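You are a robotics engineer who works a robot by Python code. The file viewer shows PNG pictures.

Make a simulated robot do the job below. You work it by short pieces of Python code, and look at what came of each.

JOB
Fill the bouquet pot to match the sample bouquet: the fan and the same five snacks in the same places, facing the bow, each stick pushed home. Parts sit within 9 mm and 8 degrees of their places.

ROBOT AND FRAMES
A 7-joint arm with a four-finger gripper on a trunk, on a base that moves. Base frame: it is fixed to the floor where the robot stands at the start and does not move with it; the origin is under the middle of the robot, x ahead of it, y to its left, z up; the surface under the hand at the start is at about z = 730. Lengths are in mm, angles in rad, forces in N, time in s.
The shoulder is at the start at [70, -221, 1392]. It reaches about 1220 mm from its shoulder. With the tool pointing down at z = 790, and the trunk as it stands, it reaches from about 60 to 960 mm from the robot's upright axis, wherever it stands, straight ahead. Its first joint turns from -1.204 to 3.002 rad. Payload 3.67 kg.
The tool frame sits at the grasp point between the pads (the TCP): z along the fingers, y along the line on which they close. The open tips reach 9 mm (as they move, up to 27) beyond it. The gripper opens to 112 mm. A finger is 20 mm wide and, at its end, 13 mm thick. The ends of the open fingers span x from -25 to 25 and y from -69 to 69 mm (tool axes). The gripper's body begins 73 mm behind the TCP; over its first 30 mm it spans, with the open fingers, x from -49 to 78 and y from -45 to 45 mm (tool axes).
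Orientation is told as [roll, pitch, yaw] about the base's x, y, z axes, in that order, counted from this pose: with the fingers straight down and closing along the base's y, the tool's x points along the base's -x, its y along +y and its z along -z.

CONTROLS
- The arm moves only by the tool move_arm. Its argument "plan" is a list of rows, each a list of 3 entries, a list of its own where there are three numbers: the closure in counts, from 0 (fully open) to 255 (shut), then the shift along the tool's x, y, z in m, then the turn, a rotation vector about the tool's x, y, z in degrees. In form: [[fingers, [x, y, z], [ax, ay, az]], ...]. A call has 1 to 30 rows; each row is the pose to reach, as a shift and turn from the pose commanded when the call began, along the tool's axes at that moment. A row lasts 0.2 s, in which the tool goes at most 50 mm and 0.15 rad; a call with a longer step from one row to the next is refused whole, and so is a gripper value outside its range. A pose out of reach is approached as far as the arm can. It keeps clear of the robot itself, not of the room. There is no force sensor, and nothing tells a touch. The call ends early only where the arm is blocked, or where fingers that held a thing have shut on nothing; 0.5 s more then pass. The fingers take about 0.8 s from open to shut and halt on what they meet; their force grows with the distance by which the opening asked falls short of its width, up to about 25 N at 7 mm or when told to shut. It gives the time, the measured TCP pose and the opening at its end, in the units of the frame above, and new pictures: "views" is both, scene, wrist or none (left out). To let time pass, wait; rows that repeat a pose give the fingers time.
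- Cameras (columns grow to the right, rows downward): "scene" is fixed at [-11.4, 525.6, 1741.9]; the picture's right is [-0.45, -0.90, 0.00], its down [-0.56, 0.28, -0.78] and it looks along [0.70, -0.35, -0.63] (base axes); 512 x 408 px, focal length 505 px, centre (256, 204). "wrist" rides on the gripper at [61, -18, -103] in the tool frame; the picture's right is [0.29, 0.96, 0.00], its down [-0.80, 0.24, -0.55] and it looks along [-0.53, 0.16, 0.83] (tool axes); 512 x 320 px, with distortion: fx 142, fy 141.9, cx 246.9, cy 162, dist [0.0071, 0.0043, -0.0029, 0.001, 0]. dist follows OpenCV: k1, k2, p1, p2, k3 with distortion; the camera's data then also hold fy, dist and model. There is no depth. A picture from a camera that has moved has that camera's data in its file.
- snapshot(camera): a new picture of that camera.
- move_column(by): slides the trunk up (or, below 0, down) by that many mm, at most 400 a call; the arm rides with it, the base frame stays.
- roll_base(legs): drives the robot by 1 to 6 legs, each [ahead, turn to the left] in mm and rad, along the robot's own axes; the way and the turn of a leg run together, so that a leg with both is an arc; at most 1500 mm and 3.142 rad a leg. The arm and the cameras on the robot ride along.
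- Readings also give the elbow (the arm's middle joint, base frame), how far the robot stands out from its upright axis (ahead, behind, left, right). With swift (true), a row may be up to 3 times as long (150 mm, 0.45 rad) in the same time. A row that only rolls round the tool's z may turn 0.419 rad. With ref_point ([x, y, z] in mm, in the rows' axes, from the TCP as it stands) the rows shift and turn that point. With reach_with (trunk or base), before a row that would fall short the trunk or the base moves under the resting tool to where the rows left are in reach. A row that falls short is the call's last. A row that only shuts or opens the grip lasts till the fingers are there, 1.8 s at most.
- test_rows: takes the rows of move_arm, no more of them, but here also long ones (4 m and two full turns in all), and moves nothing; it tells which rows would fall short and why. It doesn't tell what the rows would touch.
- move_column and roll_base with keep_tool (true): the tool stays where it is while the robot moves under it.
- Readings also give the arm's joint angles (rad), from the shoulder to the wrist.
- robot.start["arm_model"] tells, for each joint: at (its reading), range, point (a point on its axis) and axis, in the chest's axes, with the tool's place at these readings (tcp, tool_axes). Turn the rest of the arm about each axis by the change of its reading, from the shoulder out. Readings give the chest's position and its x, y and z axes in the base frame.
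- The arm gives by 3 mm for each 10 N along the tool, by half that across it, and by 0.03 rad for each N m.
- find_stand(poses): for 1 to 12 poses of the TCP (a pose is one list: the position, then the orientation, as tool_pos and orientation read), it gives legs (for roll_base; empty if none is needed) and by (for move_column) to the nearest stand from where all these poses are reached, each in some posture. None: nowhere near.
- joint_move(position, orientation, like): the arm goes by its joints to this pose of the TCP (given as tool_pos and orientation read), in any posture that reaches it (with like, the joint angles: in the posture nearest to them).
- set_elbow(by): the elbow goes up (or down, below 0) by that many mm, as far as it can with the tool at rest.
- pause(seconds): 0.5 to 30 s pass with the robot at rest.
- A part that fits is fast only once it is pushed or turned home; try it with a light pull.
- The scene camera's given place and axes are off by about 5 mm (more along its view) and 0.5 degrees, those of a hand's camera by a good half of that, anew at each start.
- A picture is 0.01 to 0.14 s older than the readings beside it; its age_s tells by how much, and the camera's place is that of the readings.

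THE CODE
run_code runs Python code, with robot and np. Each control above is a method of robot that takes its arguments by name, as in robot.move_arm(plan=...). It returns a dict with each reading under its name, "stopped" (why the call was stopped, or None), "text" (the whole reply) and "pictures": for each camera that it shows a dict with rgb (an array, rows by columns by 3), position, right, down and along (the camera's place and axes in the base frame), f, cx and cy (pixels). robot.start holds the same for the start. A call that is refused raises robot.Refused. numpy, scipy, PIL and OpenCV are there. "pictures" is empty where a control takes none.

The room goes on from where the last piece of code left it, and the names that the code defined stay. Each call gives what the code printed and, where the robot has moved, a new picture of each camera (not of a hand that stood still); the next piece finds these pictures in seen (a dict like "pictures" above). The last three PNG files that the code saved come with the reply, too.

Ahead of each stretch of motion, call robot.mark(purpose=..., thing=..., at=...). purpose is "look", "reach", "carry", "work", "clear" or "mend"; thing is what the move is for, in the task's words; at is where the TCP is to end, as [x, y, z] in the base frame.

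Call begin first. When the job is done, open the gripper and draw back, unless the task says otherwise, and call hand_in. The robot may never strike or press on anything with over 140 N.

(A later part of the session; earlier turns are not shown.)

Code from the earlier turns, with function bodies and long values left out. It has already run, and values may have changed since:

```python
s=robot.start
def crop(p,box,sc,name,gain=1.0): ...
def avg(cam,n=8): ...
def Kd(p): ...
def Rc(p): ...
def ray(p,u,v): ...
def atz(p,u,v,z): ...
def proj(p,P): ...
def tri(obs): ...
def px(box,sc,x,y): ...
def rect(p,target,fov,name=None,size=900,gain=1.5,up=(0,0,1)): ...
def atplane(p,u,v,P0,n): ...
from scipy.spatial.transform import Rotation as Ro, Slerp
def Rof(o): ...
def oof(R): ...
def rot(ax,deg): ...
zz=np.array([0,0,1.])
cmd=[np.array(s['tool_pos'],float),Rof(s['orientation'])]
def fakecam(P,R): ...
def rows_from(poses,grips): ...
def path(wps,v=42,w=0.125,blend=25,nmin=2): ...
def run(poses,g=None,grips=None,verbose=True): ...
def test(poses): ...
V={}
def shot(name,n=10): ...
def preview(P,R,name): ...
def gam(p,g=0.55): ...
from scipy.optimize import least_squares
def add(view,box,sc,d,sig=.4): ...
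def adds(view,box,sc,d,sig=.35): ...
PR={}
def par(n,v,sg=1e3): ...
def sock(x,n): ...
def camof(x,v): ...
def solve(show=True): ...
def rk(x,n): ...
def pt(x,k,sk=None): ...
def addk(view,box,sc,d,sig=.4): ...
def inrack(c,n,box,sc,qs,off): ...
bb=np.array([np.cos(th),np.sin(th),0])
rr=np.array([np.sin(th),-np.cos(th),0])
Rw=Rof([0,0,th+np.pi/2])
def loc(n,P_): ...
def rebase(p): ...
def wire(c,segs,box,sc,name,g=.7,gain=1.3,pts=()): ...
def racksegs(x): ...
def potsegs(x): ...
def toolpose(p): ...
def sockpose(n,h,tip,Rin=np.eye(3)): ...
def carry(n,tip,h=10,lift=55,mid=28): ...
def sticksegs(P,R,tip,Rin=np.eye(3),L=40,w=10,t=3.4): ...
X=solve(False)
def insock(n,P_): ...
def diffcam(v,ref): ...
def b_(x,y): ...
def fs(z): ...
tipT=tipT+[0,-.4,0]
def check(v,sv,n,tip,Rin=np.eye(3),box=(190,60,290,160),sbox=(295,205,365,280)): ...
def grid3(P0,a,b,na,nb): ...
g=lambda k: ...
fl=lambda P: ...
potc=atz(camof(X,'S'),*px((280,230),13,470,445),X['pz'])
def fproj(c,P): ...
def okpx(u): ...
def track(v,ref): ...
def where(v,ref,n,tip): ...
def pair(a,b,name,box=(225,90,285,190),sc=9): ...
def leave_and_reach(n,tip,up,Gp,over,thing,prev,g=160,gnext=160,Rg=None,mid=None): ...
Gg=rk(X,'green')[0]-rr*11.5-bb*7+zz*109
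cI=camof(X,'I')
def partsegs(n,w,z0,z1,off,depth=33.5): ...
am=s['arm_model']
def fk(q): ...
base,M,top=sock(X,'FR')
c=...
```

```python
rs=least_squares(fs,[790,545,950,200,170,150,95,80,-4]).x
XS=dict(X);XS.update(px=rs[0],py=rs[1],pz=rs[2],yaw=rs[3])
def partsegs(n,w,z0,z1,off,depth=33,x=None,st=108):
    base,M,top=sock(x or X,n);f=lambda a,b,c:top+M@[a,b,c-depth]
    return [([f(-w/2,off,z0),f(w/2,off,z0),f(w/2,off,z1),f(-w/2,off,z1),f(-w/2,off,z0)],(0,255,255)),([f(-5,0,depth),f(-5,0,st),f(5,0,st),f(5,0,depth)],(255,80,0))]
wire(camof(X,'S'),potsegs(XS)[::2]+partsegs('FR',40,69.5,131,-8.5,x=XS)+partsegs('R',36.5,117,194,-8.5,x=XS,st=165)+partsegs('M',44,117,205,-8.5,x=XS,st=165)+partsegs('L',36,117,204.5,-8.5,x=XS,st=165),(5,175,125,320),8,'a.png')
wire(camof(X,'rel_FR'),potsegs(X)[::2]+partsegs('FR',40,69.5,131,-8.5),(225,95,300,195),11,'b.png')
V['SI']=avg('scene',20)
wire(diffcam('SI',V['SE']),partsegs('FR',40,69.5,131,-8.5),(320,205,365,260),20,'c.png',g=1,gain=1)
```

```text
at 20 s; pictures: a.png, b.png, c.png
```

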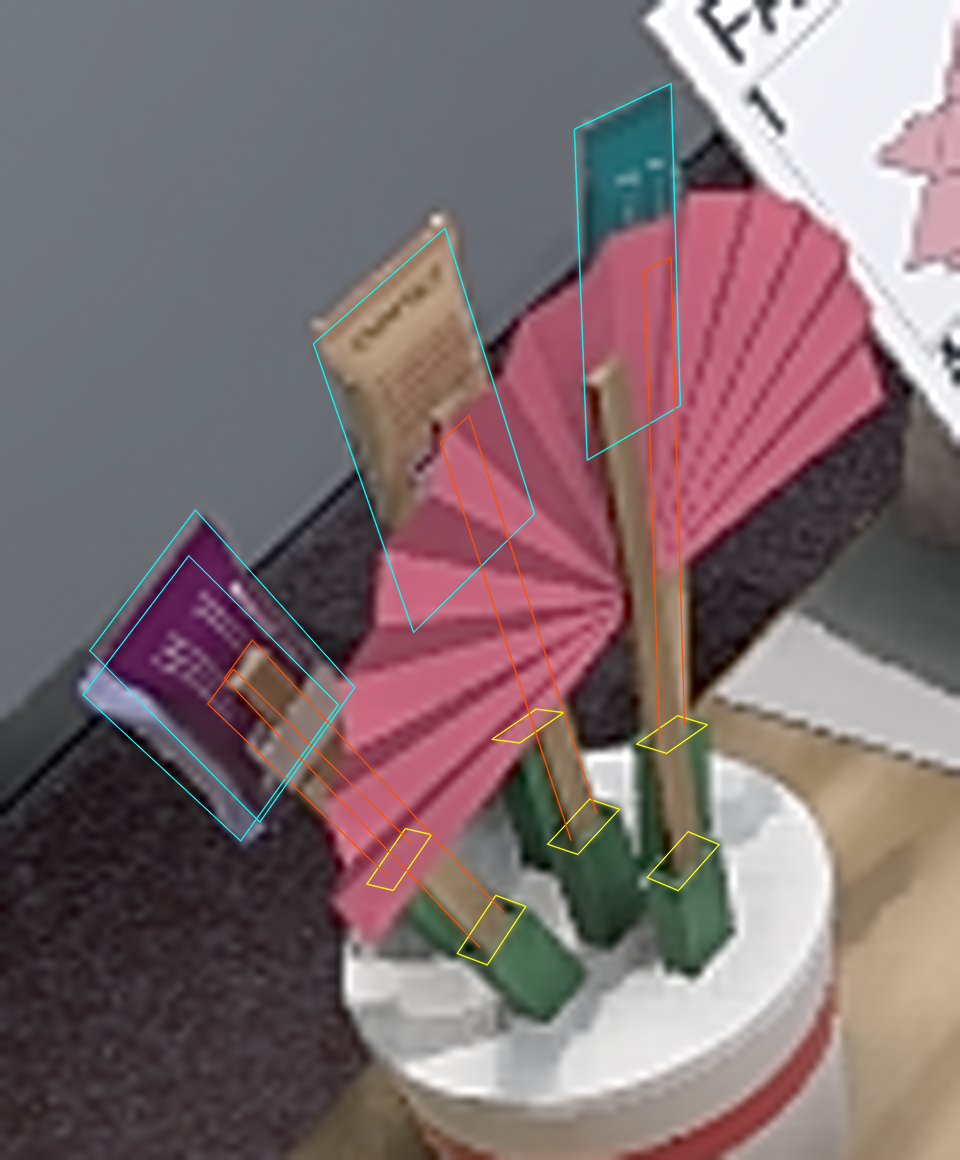

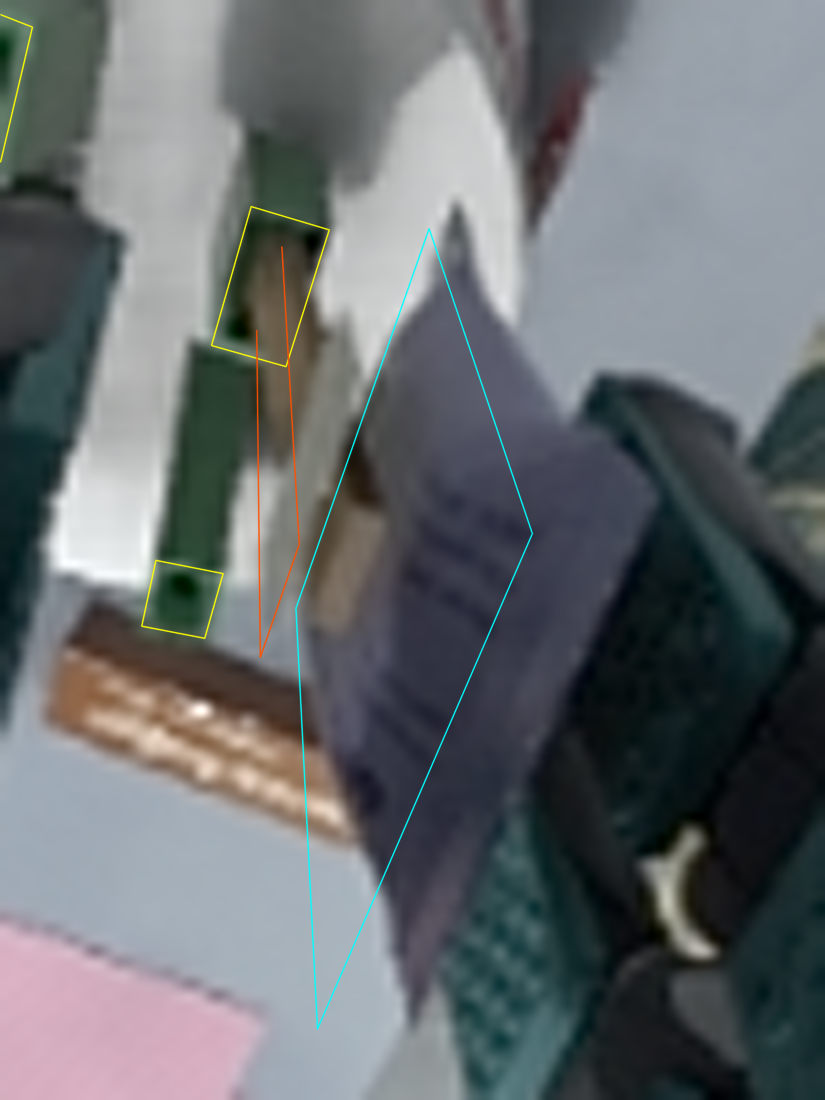

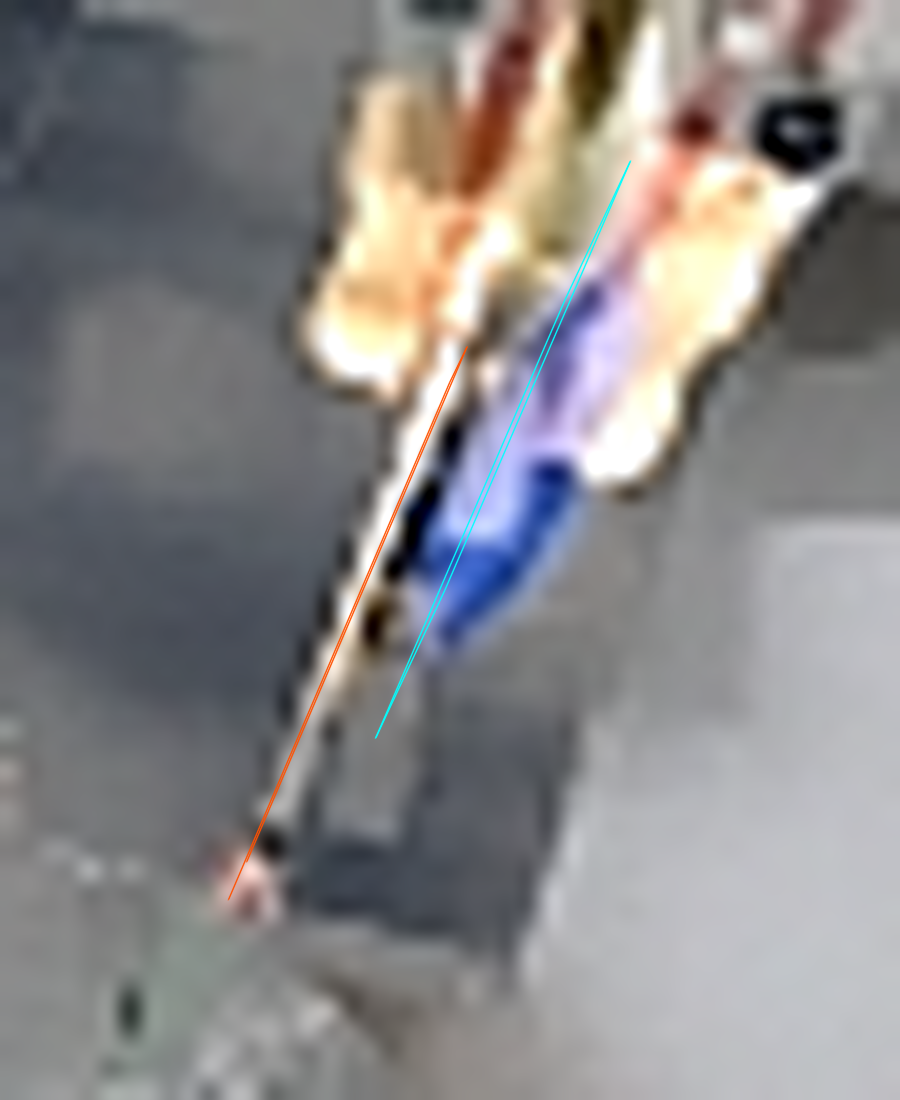

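```python
robot.mark(purpose='reach',thing='green snack',at=cmd[0].tolist())
run([(cmd[0].copy(),cmd[1].copy())],g=255)
J=shot('J');cJ=camof(X,'J');print(loc('green',cJ['P']))
crop(gam(J,.7),(150,70,300,200),8,'a.png',1.4)
c=camof(X,'rel_FR');base,M,top=sock(X,'FR')
def f(z):
    R=M@Ro.from_rotvec(np.radians(z[3:])).as_matrix();P0=top+M@z[:3]
    return np.r_[(proj(c,[P0+R@a for a in([20,-8.5,69.5],[20,-8.5,131],[-20,-8.5,131],[5,0,108],[-5,0,108])])-[px((225,95),11,*q) for q in [(458,197),(657,490),(413,1030),(366,507),(328,630)]]).ravel()/.5,z[:2]/1.5]
r=least_squares(f,[0,0,-33,0,0,0]);print(r.x,r.fun)
```

```text
t 20.5 stopped None pos [883.5, -207.6, 898.2] err(tool) [ 0.007 -1.301  1.762] rot(tool,deg) [0.057 0.057 0.004] open 14.4 q [1.794, 0.223, 0.377, 1.236, -0.686, -0.693, -1.88]
[-10.923  -4.856 107.825]
[  1.924   1.859 -28.993   2.792   1.663   0.263] [ 0.893  0.038  0.016 -1.251 -0.296 -1.137  0.338  1.692 -0.586  1.5
  1.282  1.239]
at 21 s; pictures: scene, wrist, a.png
```

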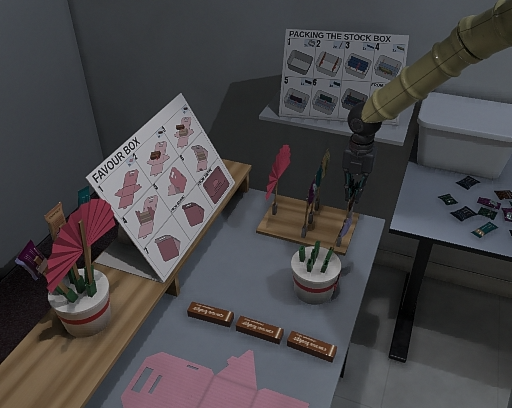

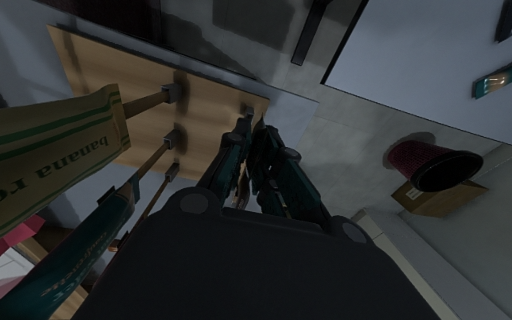

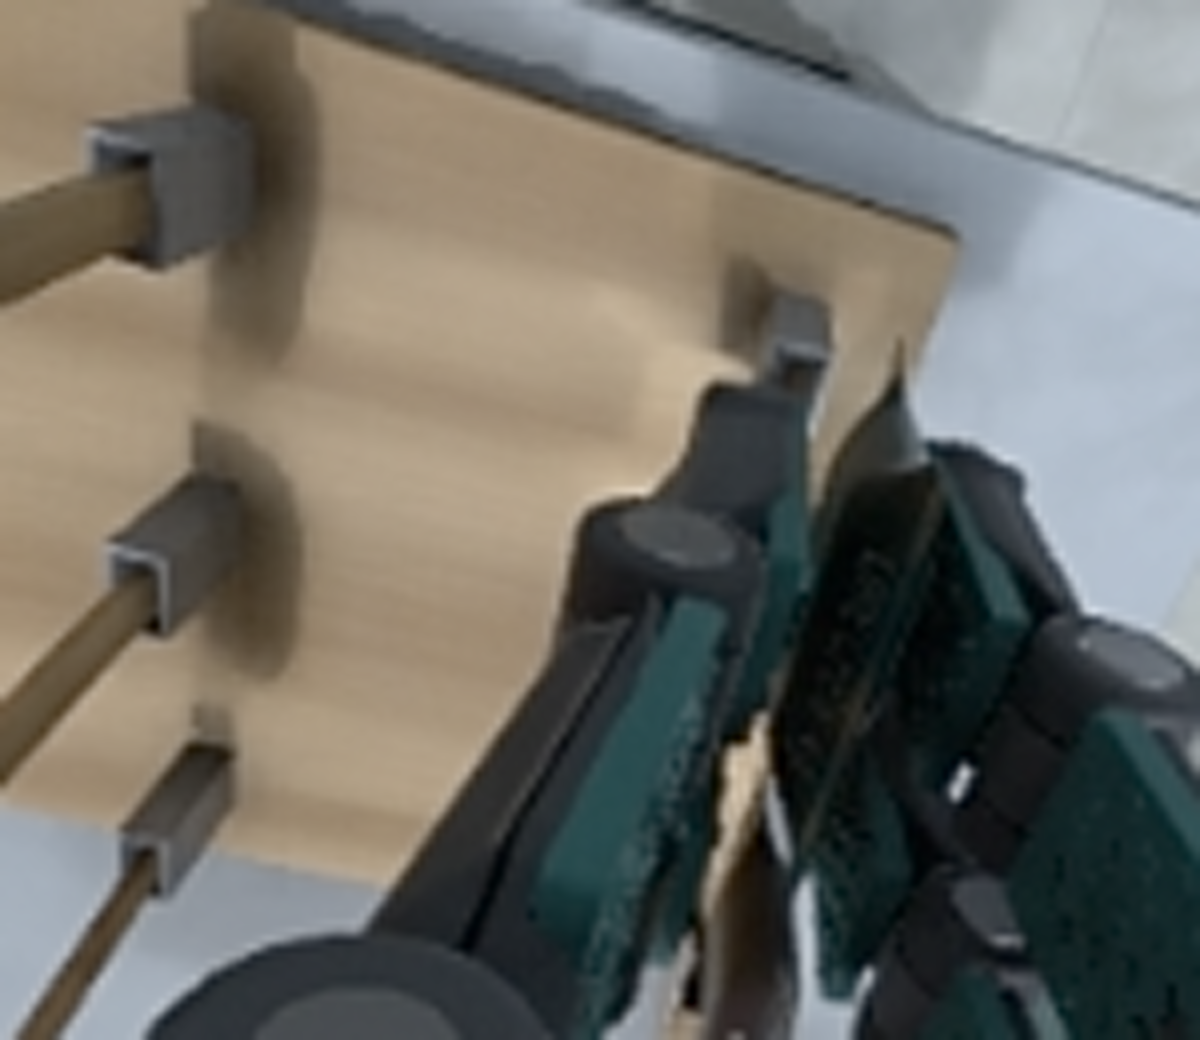

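```python
Xtrack={k:v for k,v in X.items() if k not in PR}
def resolve():
    global X
    extra={k:v for k,v in X.items() if k not in PR};X={**extra,**solve(False)}
addk('J',(150,70),8,dict(tan=dict(tBR=(85,127),tFR=(163,148),tFL=(165,270),bBR=(192,105),bFR=(253,125),bFL=(251,228)),
 teal=dict(tBR=(106,541),tFR=(168,557),tFL=(168,637),bBR=(190,473),bFR=(243,487)),
 purple=dict(tBR=(119,828),tFR=(170,838),tFL=(170,897),bBR=(190,740),bFR=(235,748)),
 green=dict(bBR=(777,290),bFR=(828,303),tBR=(774,336),tFR=(833,353))),.4)
resolve();cJ=camof(X,'J');tipL=tipT.copy()
tipT=cJ['R'].T@(rk(X,'green')[0]-cJ['P']);print(tipT)
tipT[1]=-5.3
cmd[0]=cJ['P'].copy()
def pc(r_,b_,z_): P=potc+rr*r_+bb*b_;P[2]=z_;return P
def carry(n,tip,lift,via,h=10,Rin=np.eye(3),h2=32,v=34):
    P1,R1=sockpose(n,h,tip,Rin);P2,_=sockpose(n,h2,tip,Rin);sl=Slerp([0,1],Ro.from_matrix([cmd[1],R1]))
    w=[(cmd[0]+zz*lift,cmd[1])]
    for t,a in via: Rm=sl(a).as_matrix();w.append((t-Rm@tip,Rm))
    return path(w+[(P2,R1),(P1,R1)],v=v,blend=22)
robot.mark(purpose='carry',thing='green snack',at=sockpose('FL',-34,tipT)[0].tolist())
pp=carry('FL',tipT,145,[(pc(130,-100,945),.45),(pc(5,-100,948),.85)]);print(len(pp),test(pp))
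run(pp)
shot('K',14);V['SK']=avg('scene',12)
cK=check('K','SK','FL',tipT,sbox=(295,210,365,290))
```

```text
[ 10.539  -5.071 108.124]
20 every row is in reach
t 25.6 stopped None pos [618.7, 33.8, 1019.7] err(tool) [-0.241  0.566 -0.32 ] rot(tool,deg) [ 0.124  0.13  -0.048] open 14.4 q [2.241, -0.178, 0.466, 2.077, -1.826, -0.431, -0.143]
tip in socket [ 0.346 -0.332 10.707]
at 26 s; pictures: scene, wrist, a.png, b.png, c.png
```

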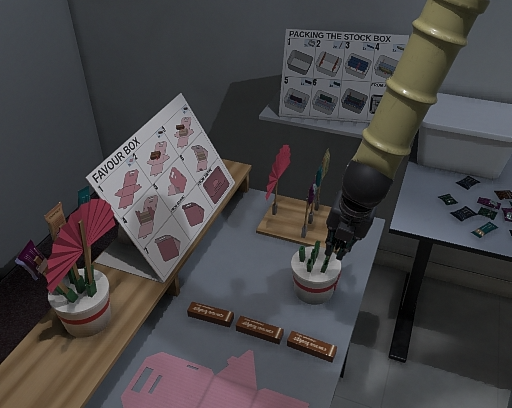

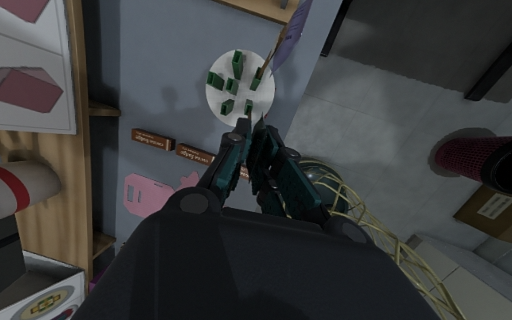

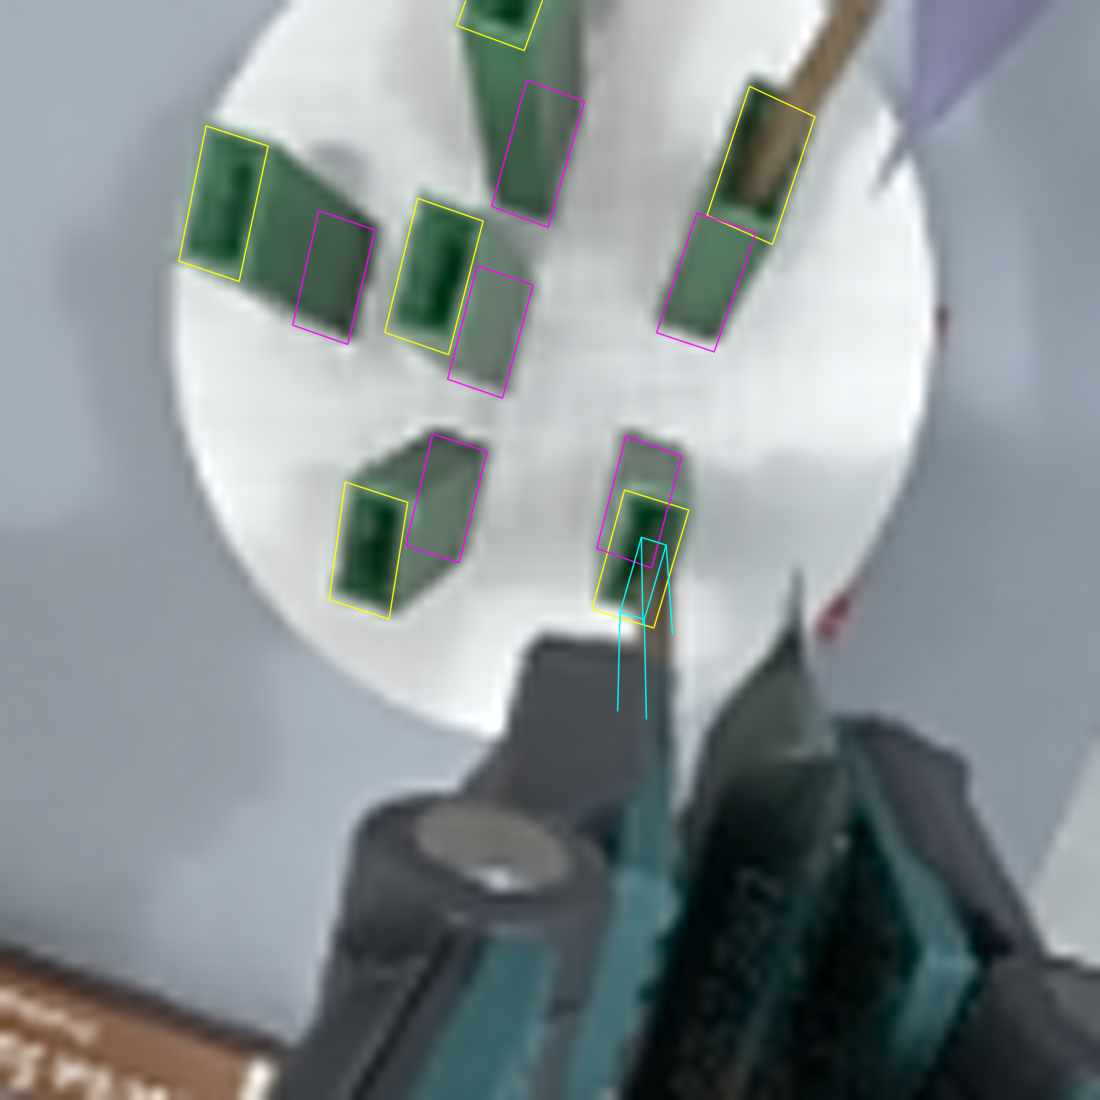

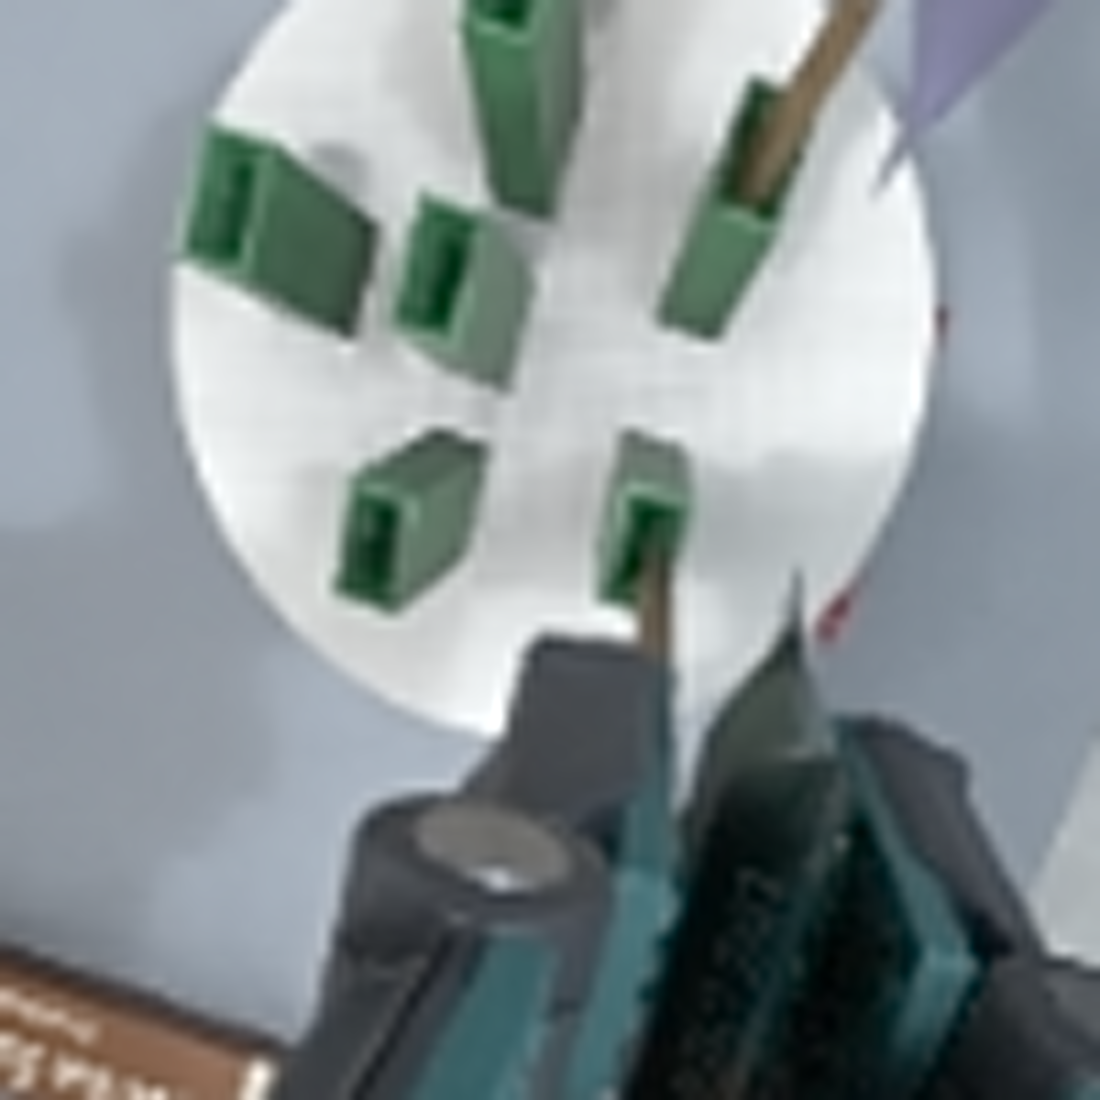

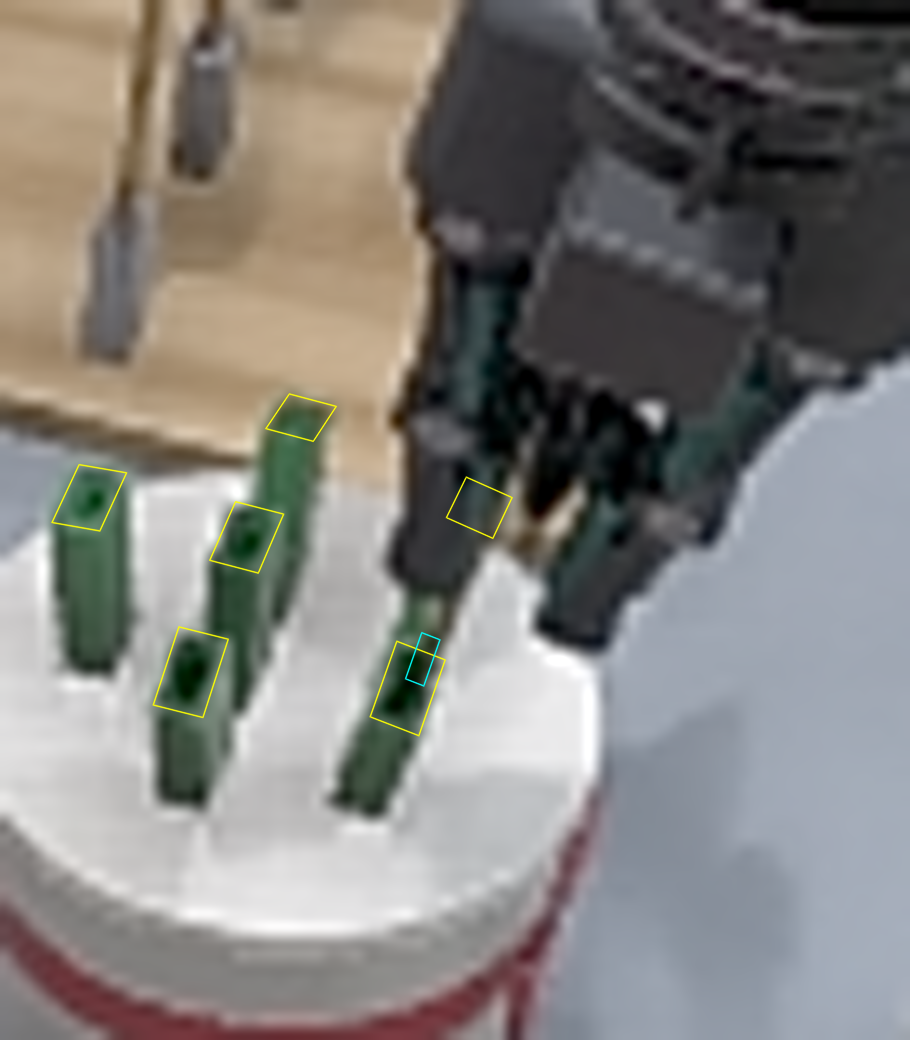

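```python
adds('K',(190,60),11,dict(R=dict(tBL=(461,24),tFL=(528,46),bBL=(495,202),bFL=(552,222)),
 fan=dict(tBR=(208,123),tFR=(272,143),tBL=(181,256),bFR=(380,228),bFL=(354,340)),
 M=dict(tBR=(421,192),tFR=(487,214),tBL=(390,326),bFR=(536,278),bFL=(508,393)),
 L=dict(tBR=(347,478),tBL=(333,594),tFL=(393,616),bBR=(435,428),bFR=(490,447),bFL=(465,556)),
 FR=dict(tBR=(753,76),tFL=(776,236),bBL=(660,322),bFL=(717,343)),FL=dict(bBR=(628,428),bFR=(683,448),tFR=(692,501),tBL=(597,600))))
resolve();cK=camof(X,'K');print(insock('FL',cK['P']+cK['R']@tipT))
print({k:round(float(X[k]),2) for k in ['pz','yaw','fan_f','M_f','S_f','S_s','F_f','F_s','S_tw','F_tw','w','t','F_l','kz']})
wire(cK,potsegs(X)+sticksegs(cK['P'],cK['R'],tipT),(235,95,265,125),32,'a.png',gain=1.4)
wire(cK,potsegs(X)[::2]+partsegs('FR',40,69.5,131,-8.5),(240,0,330,100),11,'b.png')
wire(cK,sticksegs(cK['P'],cK['R'],tipT,L=108),(225,100,285,200),11,'c.png',g=.5)
```

```text
[-0.69   0.068 10.612]
{'pz': 876.78, 'yaw': 42.55, 'fan_f': -6.7, 'M_f': 0.0, 'S_f': 0.19, 'S_s': 16.72, 'F_f': 11.95, 'F_s': 13.75, 'S_tw': -1.12, 'F_tw': -2.58, 'w': 16.44, 't': 9.14, 'F_l': 36.44, 'kz': 791.37}
at 26 s; pictures: a.png, b.png, c.png
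```

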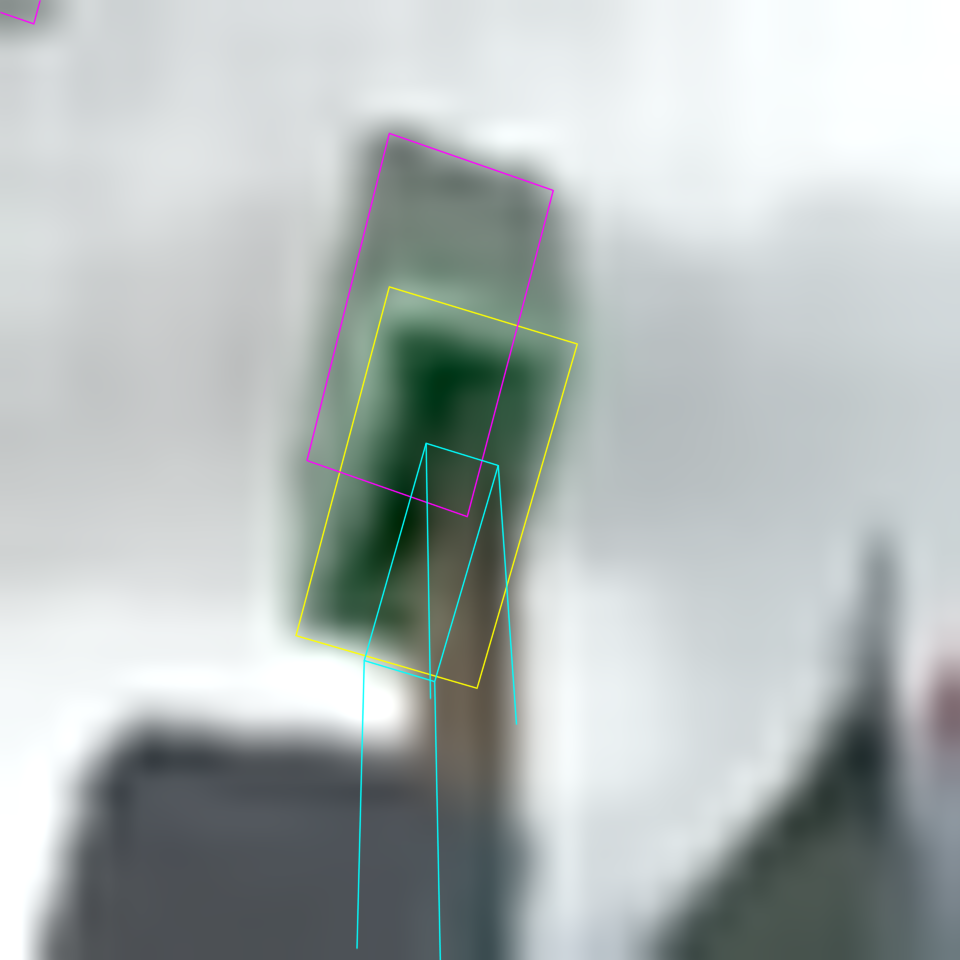

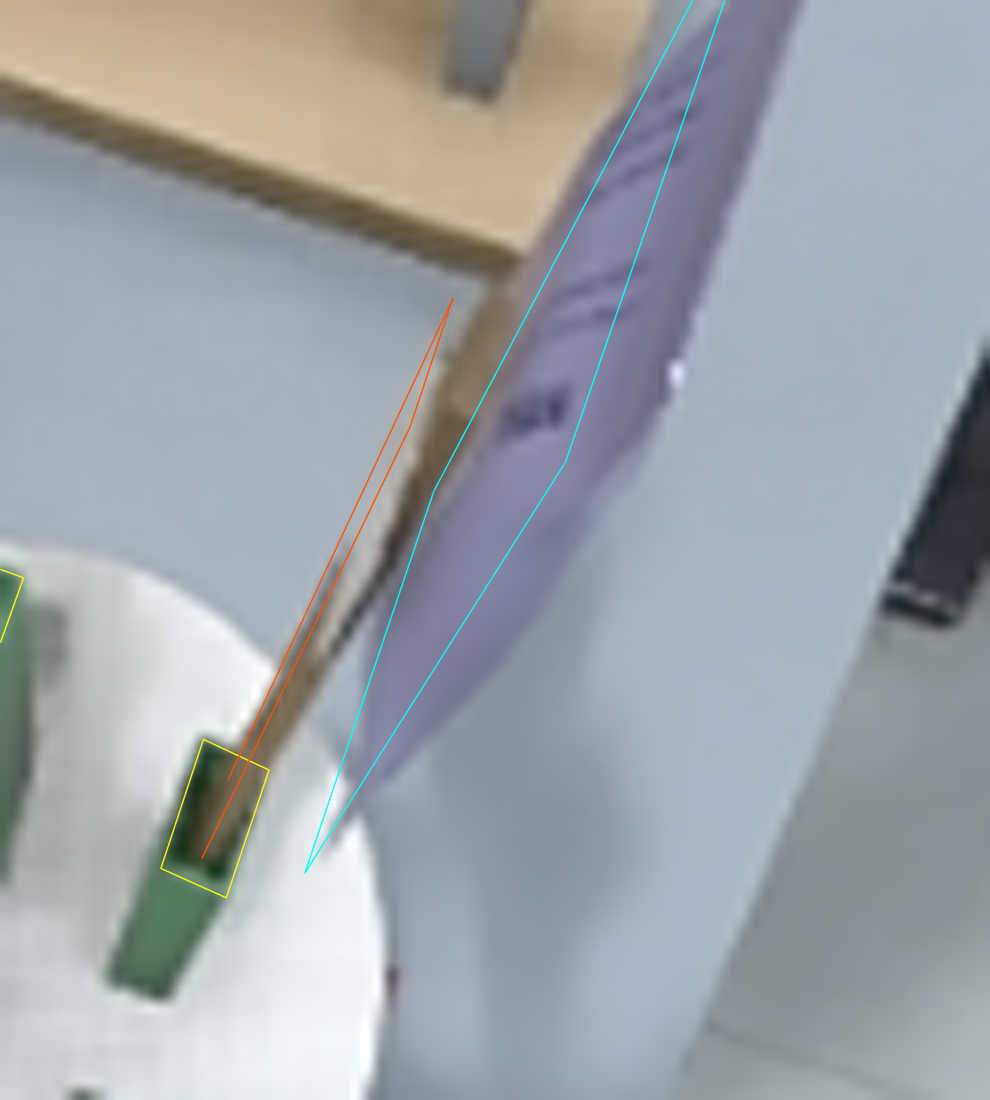

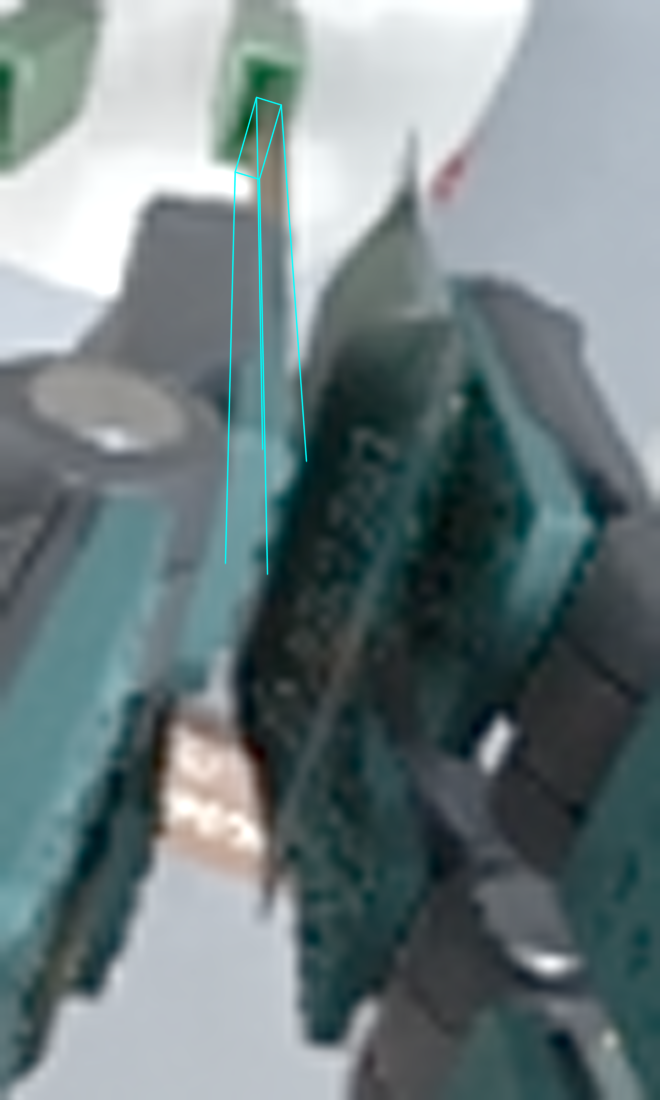

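```python
cT=camof(X,'T')
for nm,box,sc,qs,z in [('green',(225,100),11,[(462,315),(265,918)],-21),('lavF',(225,100),9,[(392,305),(232,785)],-25),('lavG',(225,100),9,[(390,300),(244,775)],-25)]:
    a,b=[atz(cT,*px(box,sc,*q),z) for q in qs];print(nm,a,b,np.degrees(np.arctan2(a[1]-b[1],a[0]-b[0])))
def fitpart(n,w,z0,z1,off,obs,prior=1.5):
    base,M,top=sock(X,n);C_=dict(BR=[w/2,off,z0],BL=[-w/2,off,z0],TR=[w/2,off,z1],TL=[-w/2,off,z1])
    def f(z):
        R=M@Ro.from_rotvec(np.radians(z[3:])).as_matrix();P0=top+M@z[:3]
        return np.r_[np.concatenate([proj(camof(X,v),P0+R@C_[k])[0]-px(box,sc,*q) for v,box,sc,d in obs for k,q in d.items()])/.5,z[:2]/prior]
    r=least_squares(f,[0,0,-33,0,0,0]);print(n,r.x,'res',r.fun.round(1));return r.x
track('F','E');track('G','F');track('H','G');track('rel_FR','H')
fitpart('FR',40,69.5,131,-8.5,[('rel_FR',(225,95),11,dict(BR=(458,197),TR=(657,490),TL=(413,1030))),('K',(240,0),11,dict(BL=(325,853),TL=(672,400)))])
tipT[1]=-4.7;Rin=rot([1,0,0],-.8)
cmd[0]=cK['P'].copy()
robot.mark(purpose='work',thing='green snack',at=sockpose('FL',-34,tipT,Rin)[0].tolist())
run([sockpose('FL',h,tipT,Rin) for h in (6,1,-6,-15,-23,-28)])
shot('L');where('L','K','FL',tipT);pair('K','L','a.png',box=(225,100,285,200))
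```

```text
green [ 35.929  -1.565 -21.   ] [-10.457   0.858 -21.   ] -2.990277684432443
lavF [ 34.378  -0.455 -25.   ] [-10.38    2.166 -25.   ] -3.351105495102009
lavG [ 34.67  -0.71 -25.  ] [ -8.977   2.807 -25.   ] -4.607175686890846
FR [  0.127   2.286 -30.873   3.253   2.04    0.066] res [-0.1  2.1 -0.3  0.4 -0.  -1.6  1.5 -1.5 -0.   0.2  0.1  1.5]
t 27.2 stopped None pos [630.8, 30.9, 983.7] err(tool) [ 0.044 -0.199  0.061] rot(tool,deg) [ 0.08  -0.123 -0.026] open 14.4 q [2.154, -0.159, 0.445, 2.035, -1.955, -0.452, -0.073]
L seen [  1.006   0.554 -28.145] read [  0.619   0.193 -27.41 ] asked [ -0.  -0. -28.]
at 27 s; pictures: scene, wrist, a.png
```

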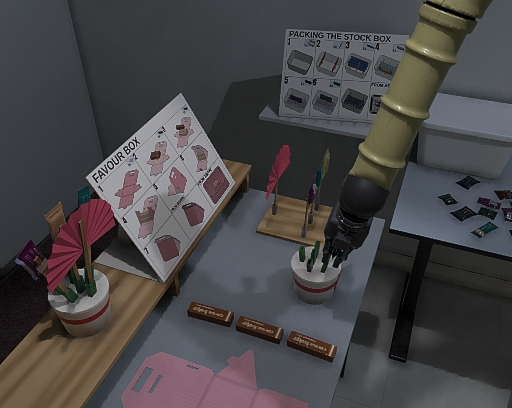

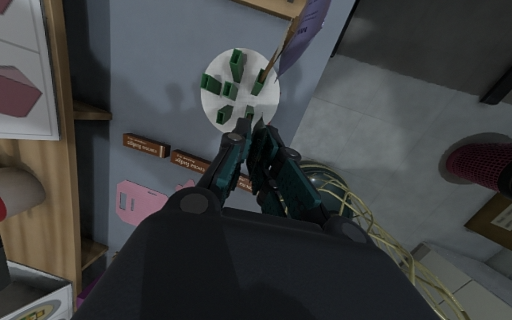

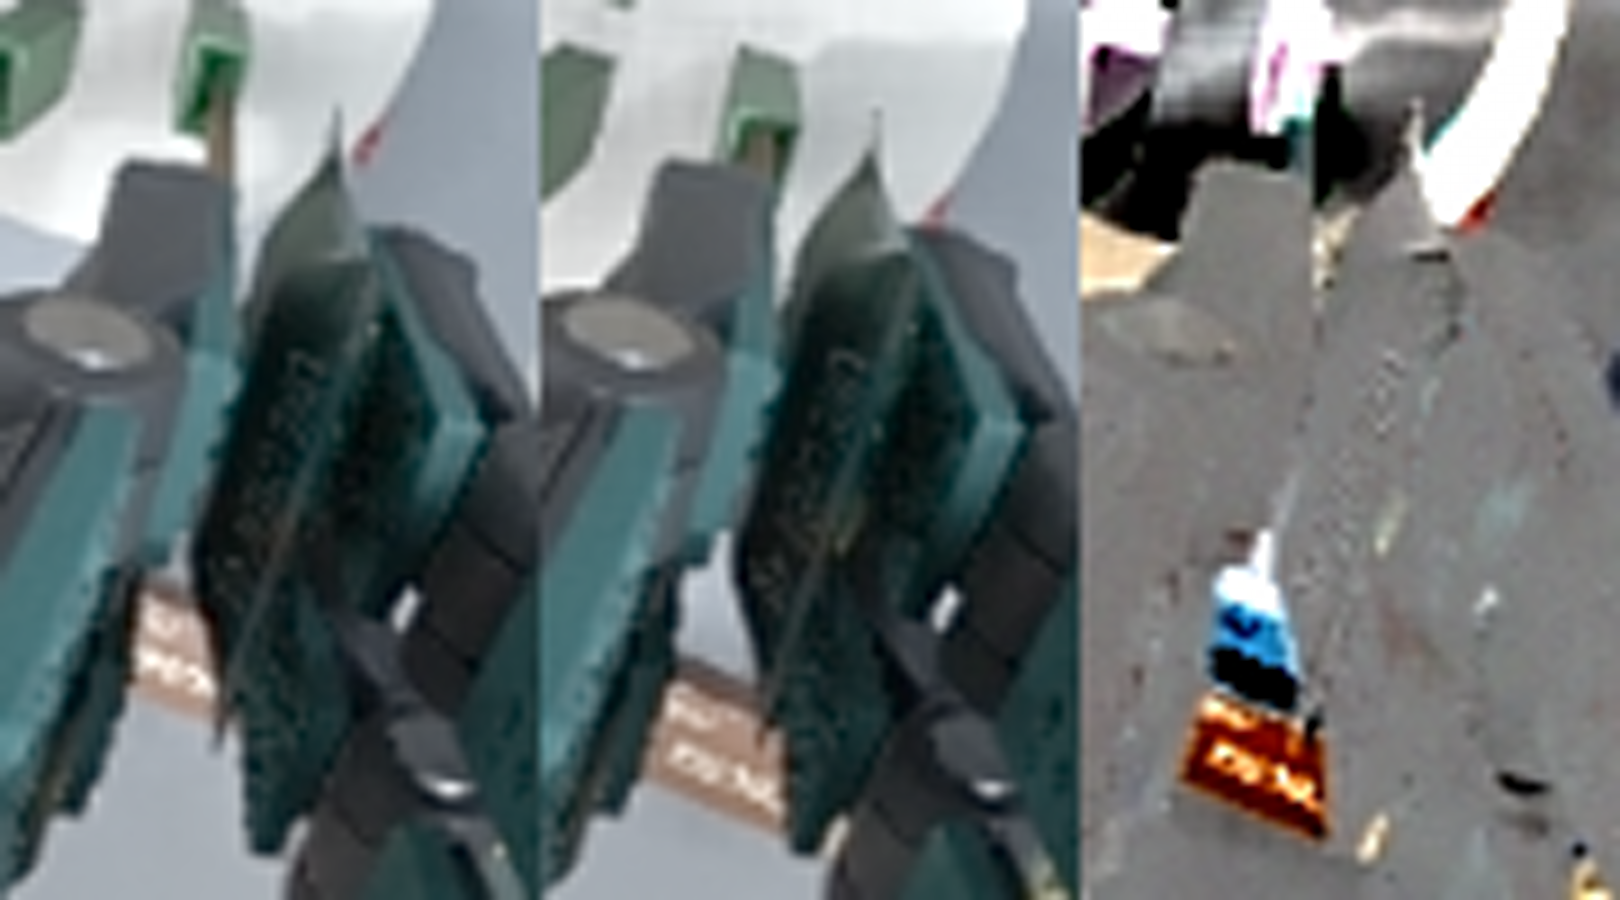

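```python
c=camof(X,'L');cmd[0]=c['P'].copy()
run([sockpose('FL',h,tipT,Rin) for h in (-32,-36,-39,-41)])
shot('M');where('M','L','FL',tipT);pair('L','M','a.png',box=(225,100,285,200))
cA,cC=camof(X,'A'),camof(X,'C')
for a,b in [((722,878),(452,455)),((965,816),(388,255))]:
    P_,e=tri([(cA,*px((100,0),10,*a)),(cC,*px((225,90),14,*b))]);print('lav',loc('lav',P_),e)
cD=camof(X,'D');print(cD['R'].T@(rk(X,'lav')[0]-cD['P']),tipL)
c=camof(X,'G');print(insock('FR',c['P']+c['R']@tipL))
```

```text
t 28.2 stopped None pos [632.8, 31.0, 976.3] err(tool) [-0.511 -0.274 -5.293] rot(tool,deg) [ 0.481  0.157 -0.089] open 14.4 q [2.135, -0.154, 0.445, 2.028, -1.984, -0.464, -0.054]
M seen [  0.459   0.548 -34.831] read [ -0.034   0.482 -34.753] asked [ -0.  -0. -41.]
lav [ 20.191 -12.77  131.989] [array([-0.1, -0.3]), array([-0.2,  0.3])]
lav [ 19.768 -10.411  69.424] [array([0. , 0.2]), array([ 0.1, -0.2])]
[ 12.371  -4.144 104.655] [ 12.2    -4.491 105.272]
[  2.149   0.301 -35.202]
at 28 s; pictures: scene, wrist, a.png
```

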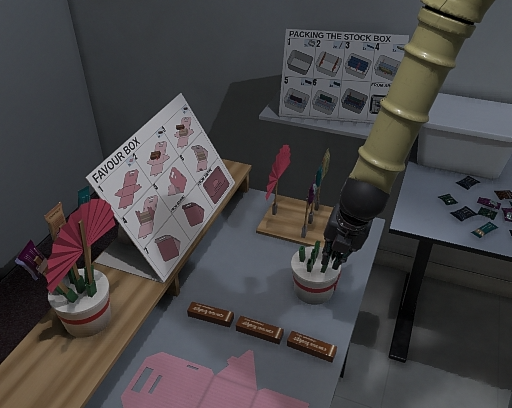

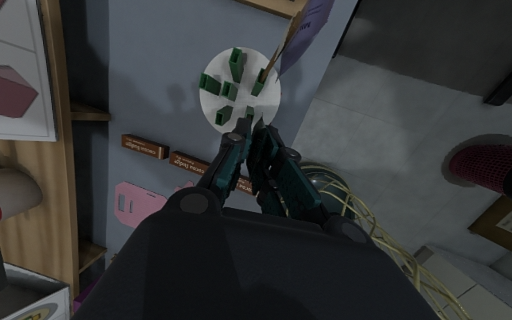

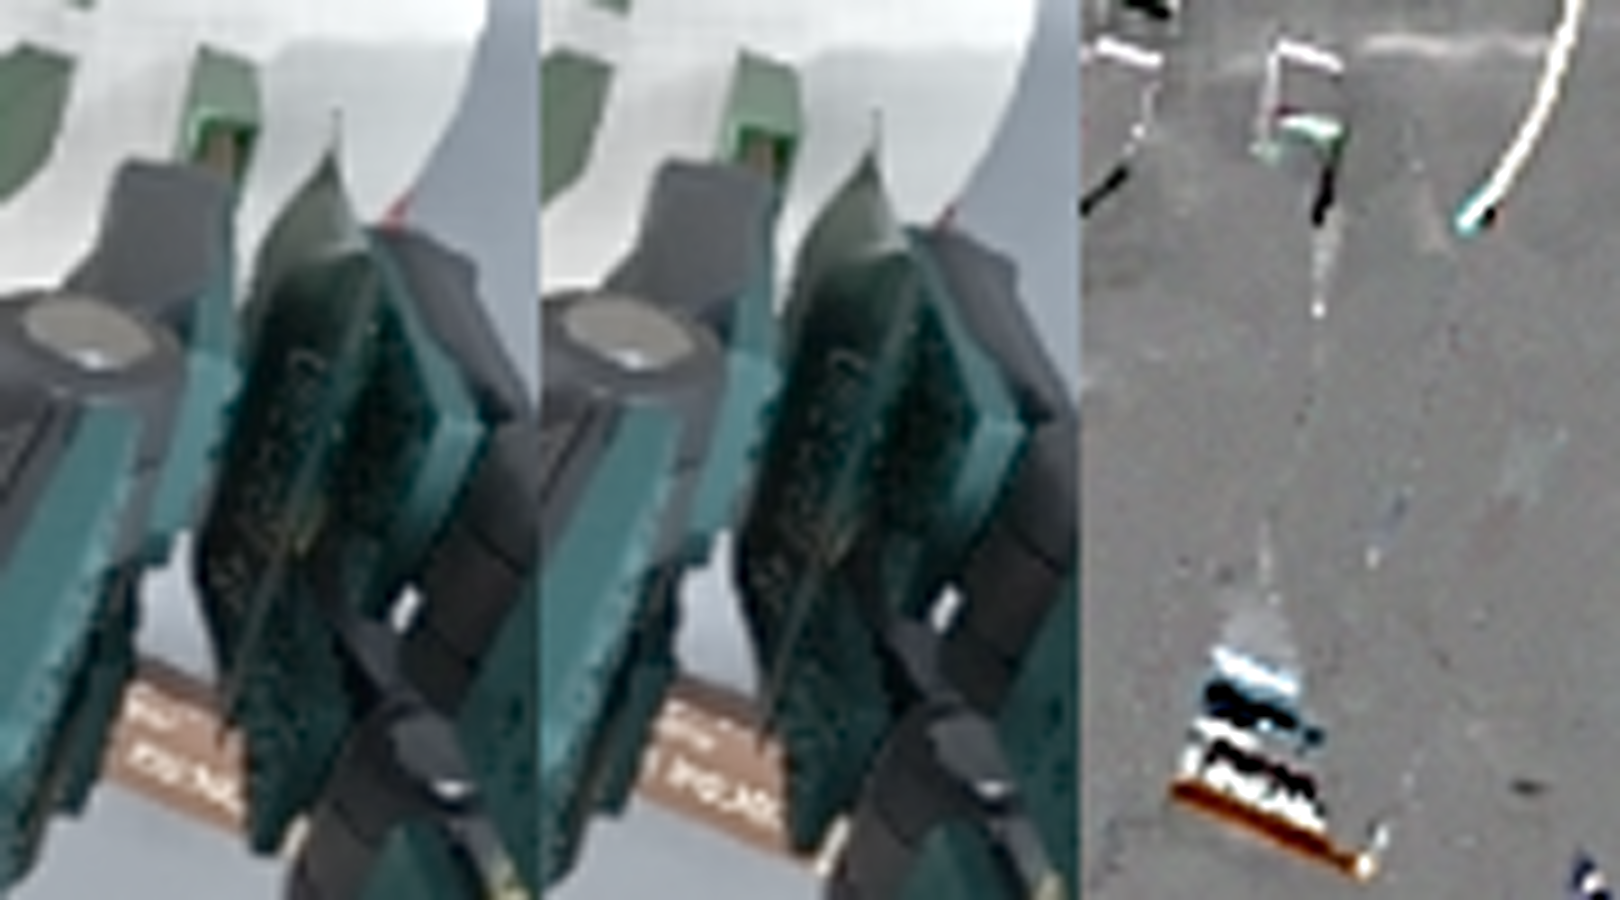

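```python
run([sockpose('FL',h,tipT,Rin) for h in (-36.5,-33.4)])
shot('N');where('N','M','FL',tipT);pair('M','N','a.png',box=(225,100,285,200))
```

```text
t 28.8 stopped None pos [633.0, 30.7, 976.6] err(tool) [-0.093 -0.16   2.095] rot(tool,deg) [ 0.38  -0.023 -0.105] open 14.4 q [2.138, -0.15, 0.445, 2.032, -1.986, -0.463, -0.054]
N seen [  0.475   0.534 -34.782] read [  0.301   0.52  -35.276] asked [  0.    0.  -33.4]
at 29 s; pictures: scene, wrist, a.png
```

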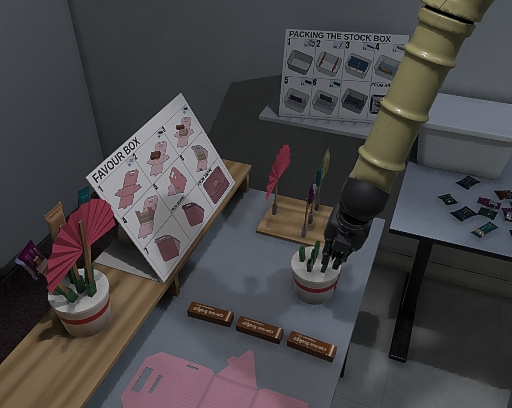

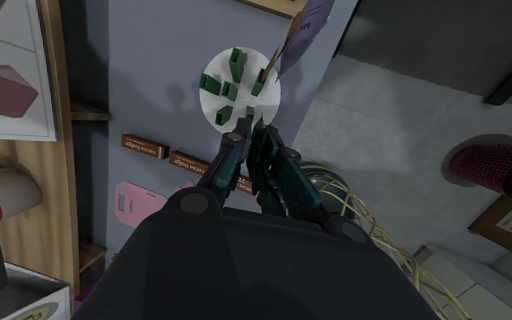

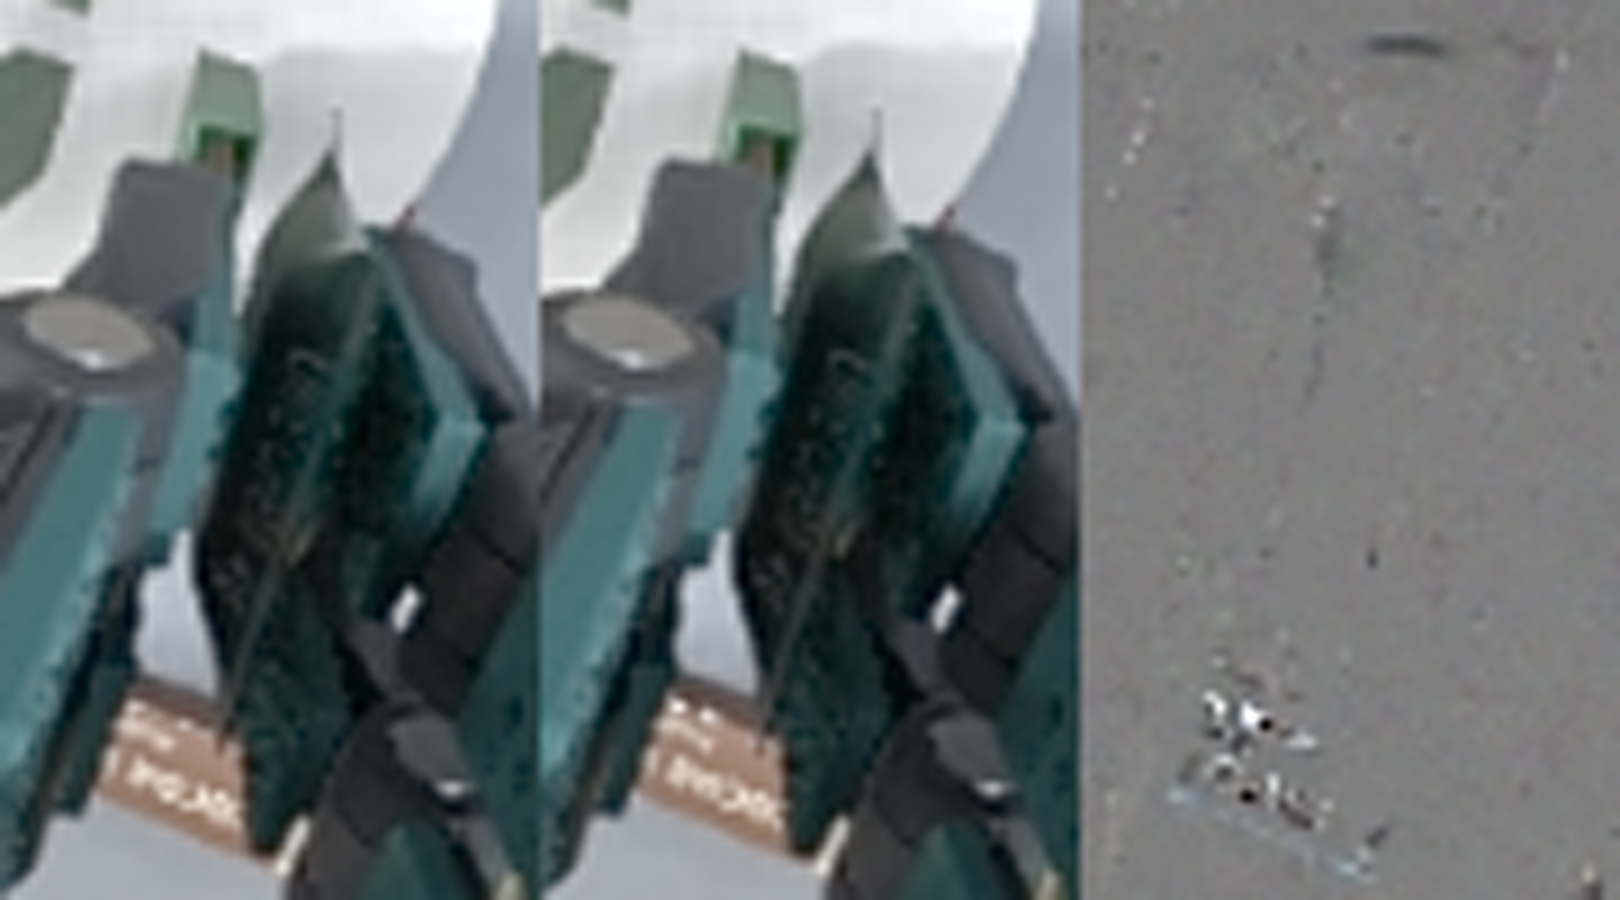

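```python
P0=sockpose('FL',-35,tipT,Rin)
robot.mark(purpose='clear',thing='green snack',at=P0[0].tolist())
run([P0,P0],grips=[255,160])
shot('rel_FL');c=where('rel_FL','N','FL',tipT);pair('N','rel_FL','a.png',box=(225,100,295,200),sc=8)
wire(c,potsegs(X)[::2]+partsegs('FL',45,77,129,-7.3)+partsegs('FR',40,69.5,132,-8.5),(215,0,335,200),6,'b.png')
```

```text
t 29.5 stopped None pos [632.2, 28.0, 976.8] err(tool) [1.373 2.203 0.13 ] rot(tool,deg) [ 0.064  0.009 -0.226] open 42.3 q [2.138, -0.157, 0.442, 2.028, -1.974, -0.459, -0.063]
rel_FL seen [  0.983  -1.497 -35.856] read [  0.645  -1.563 -34.897] asked [ -0.  -0. -35.]
at 30 s; pictures: scene, wrist, a.png, b.png
```

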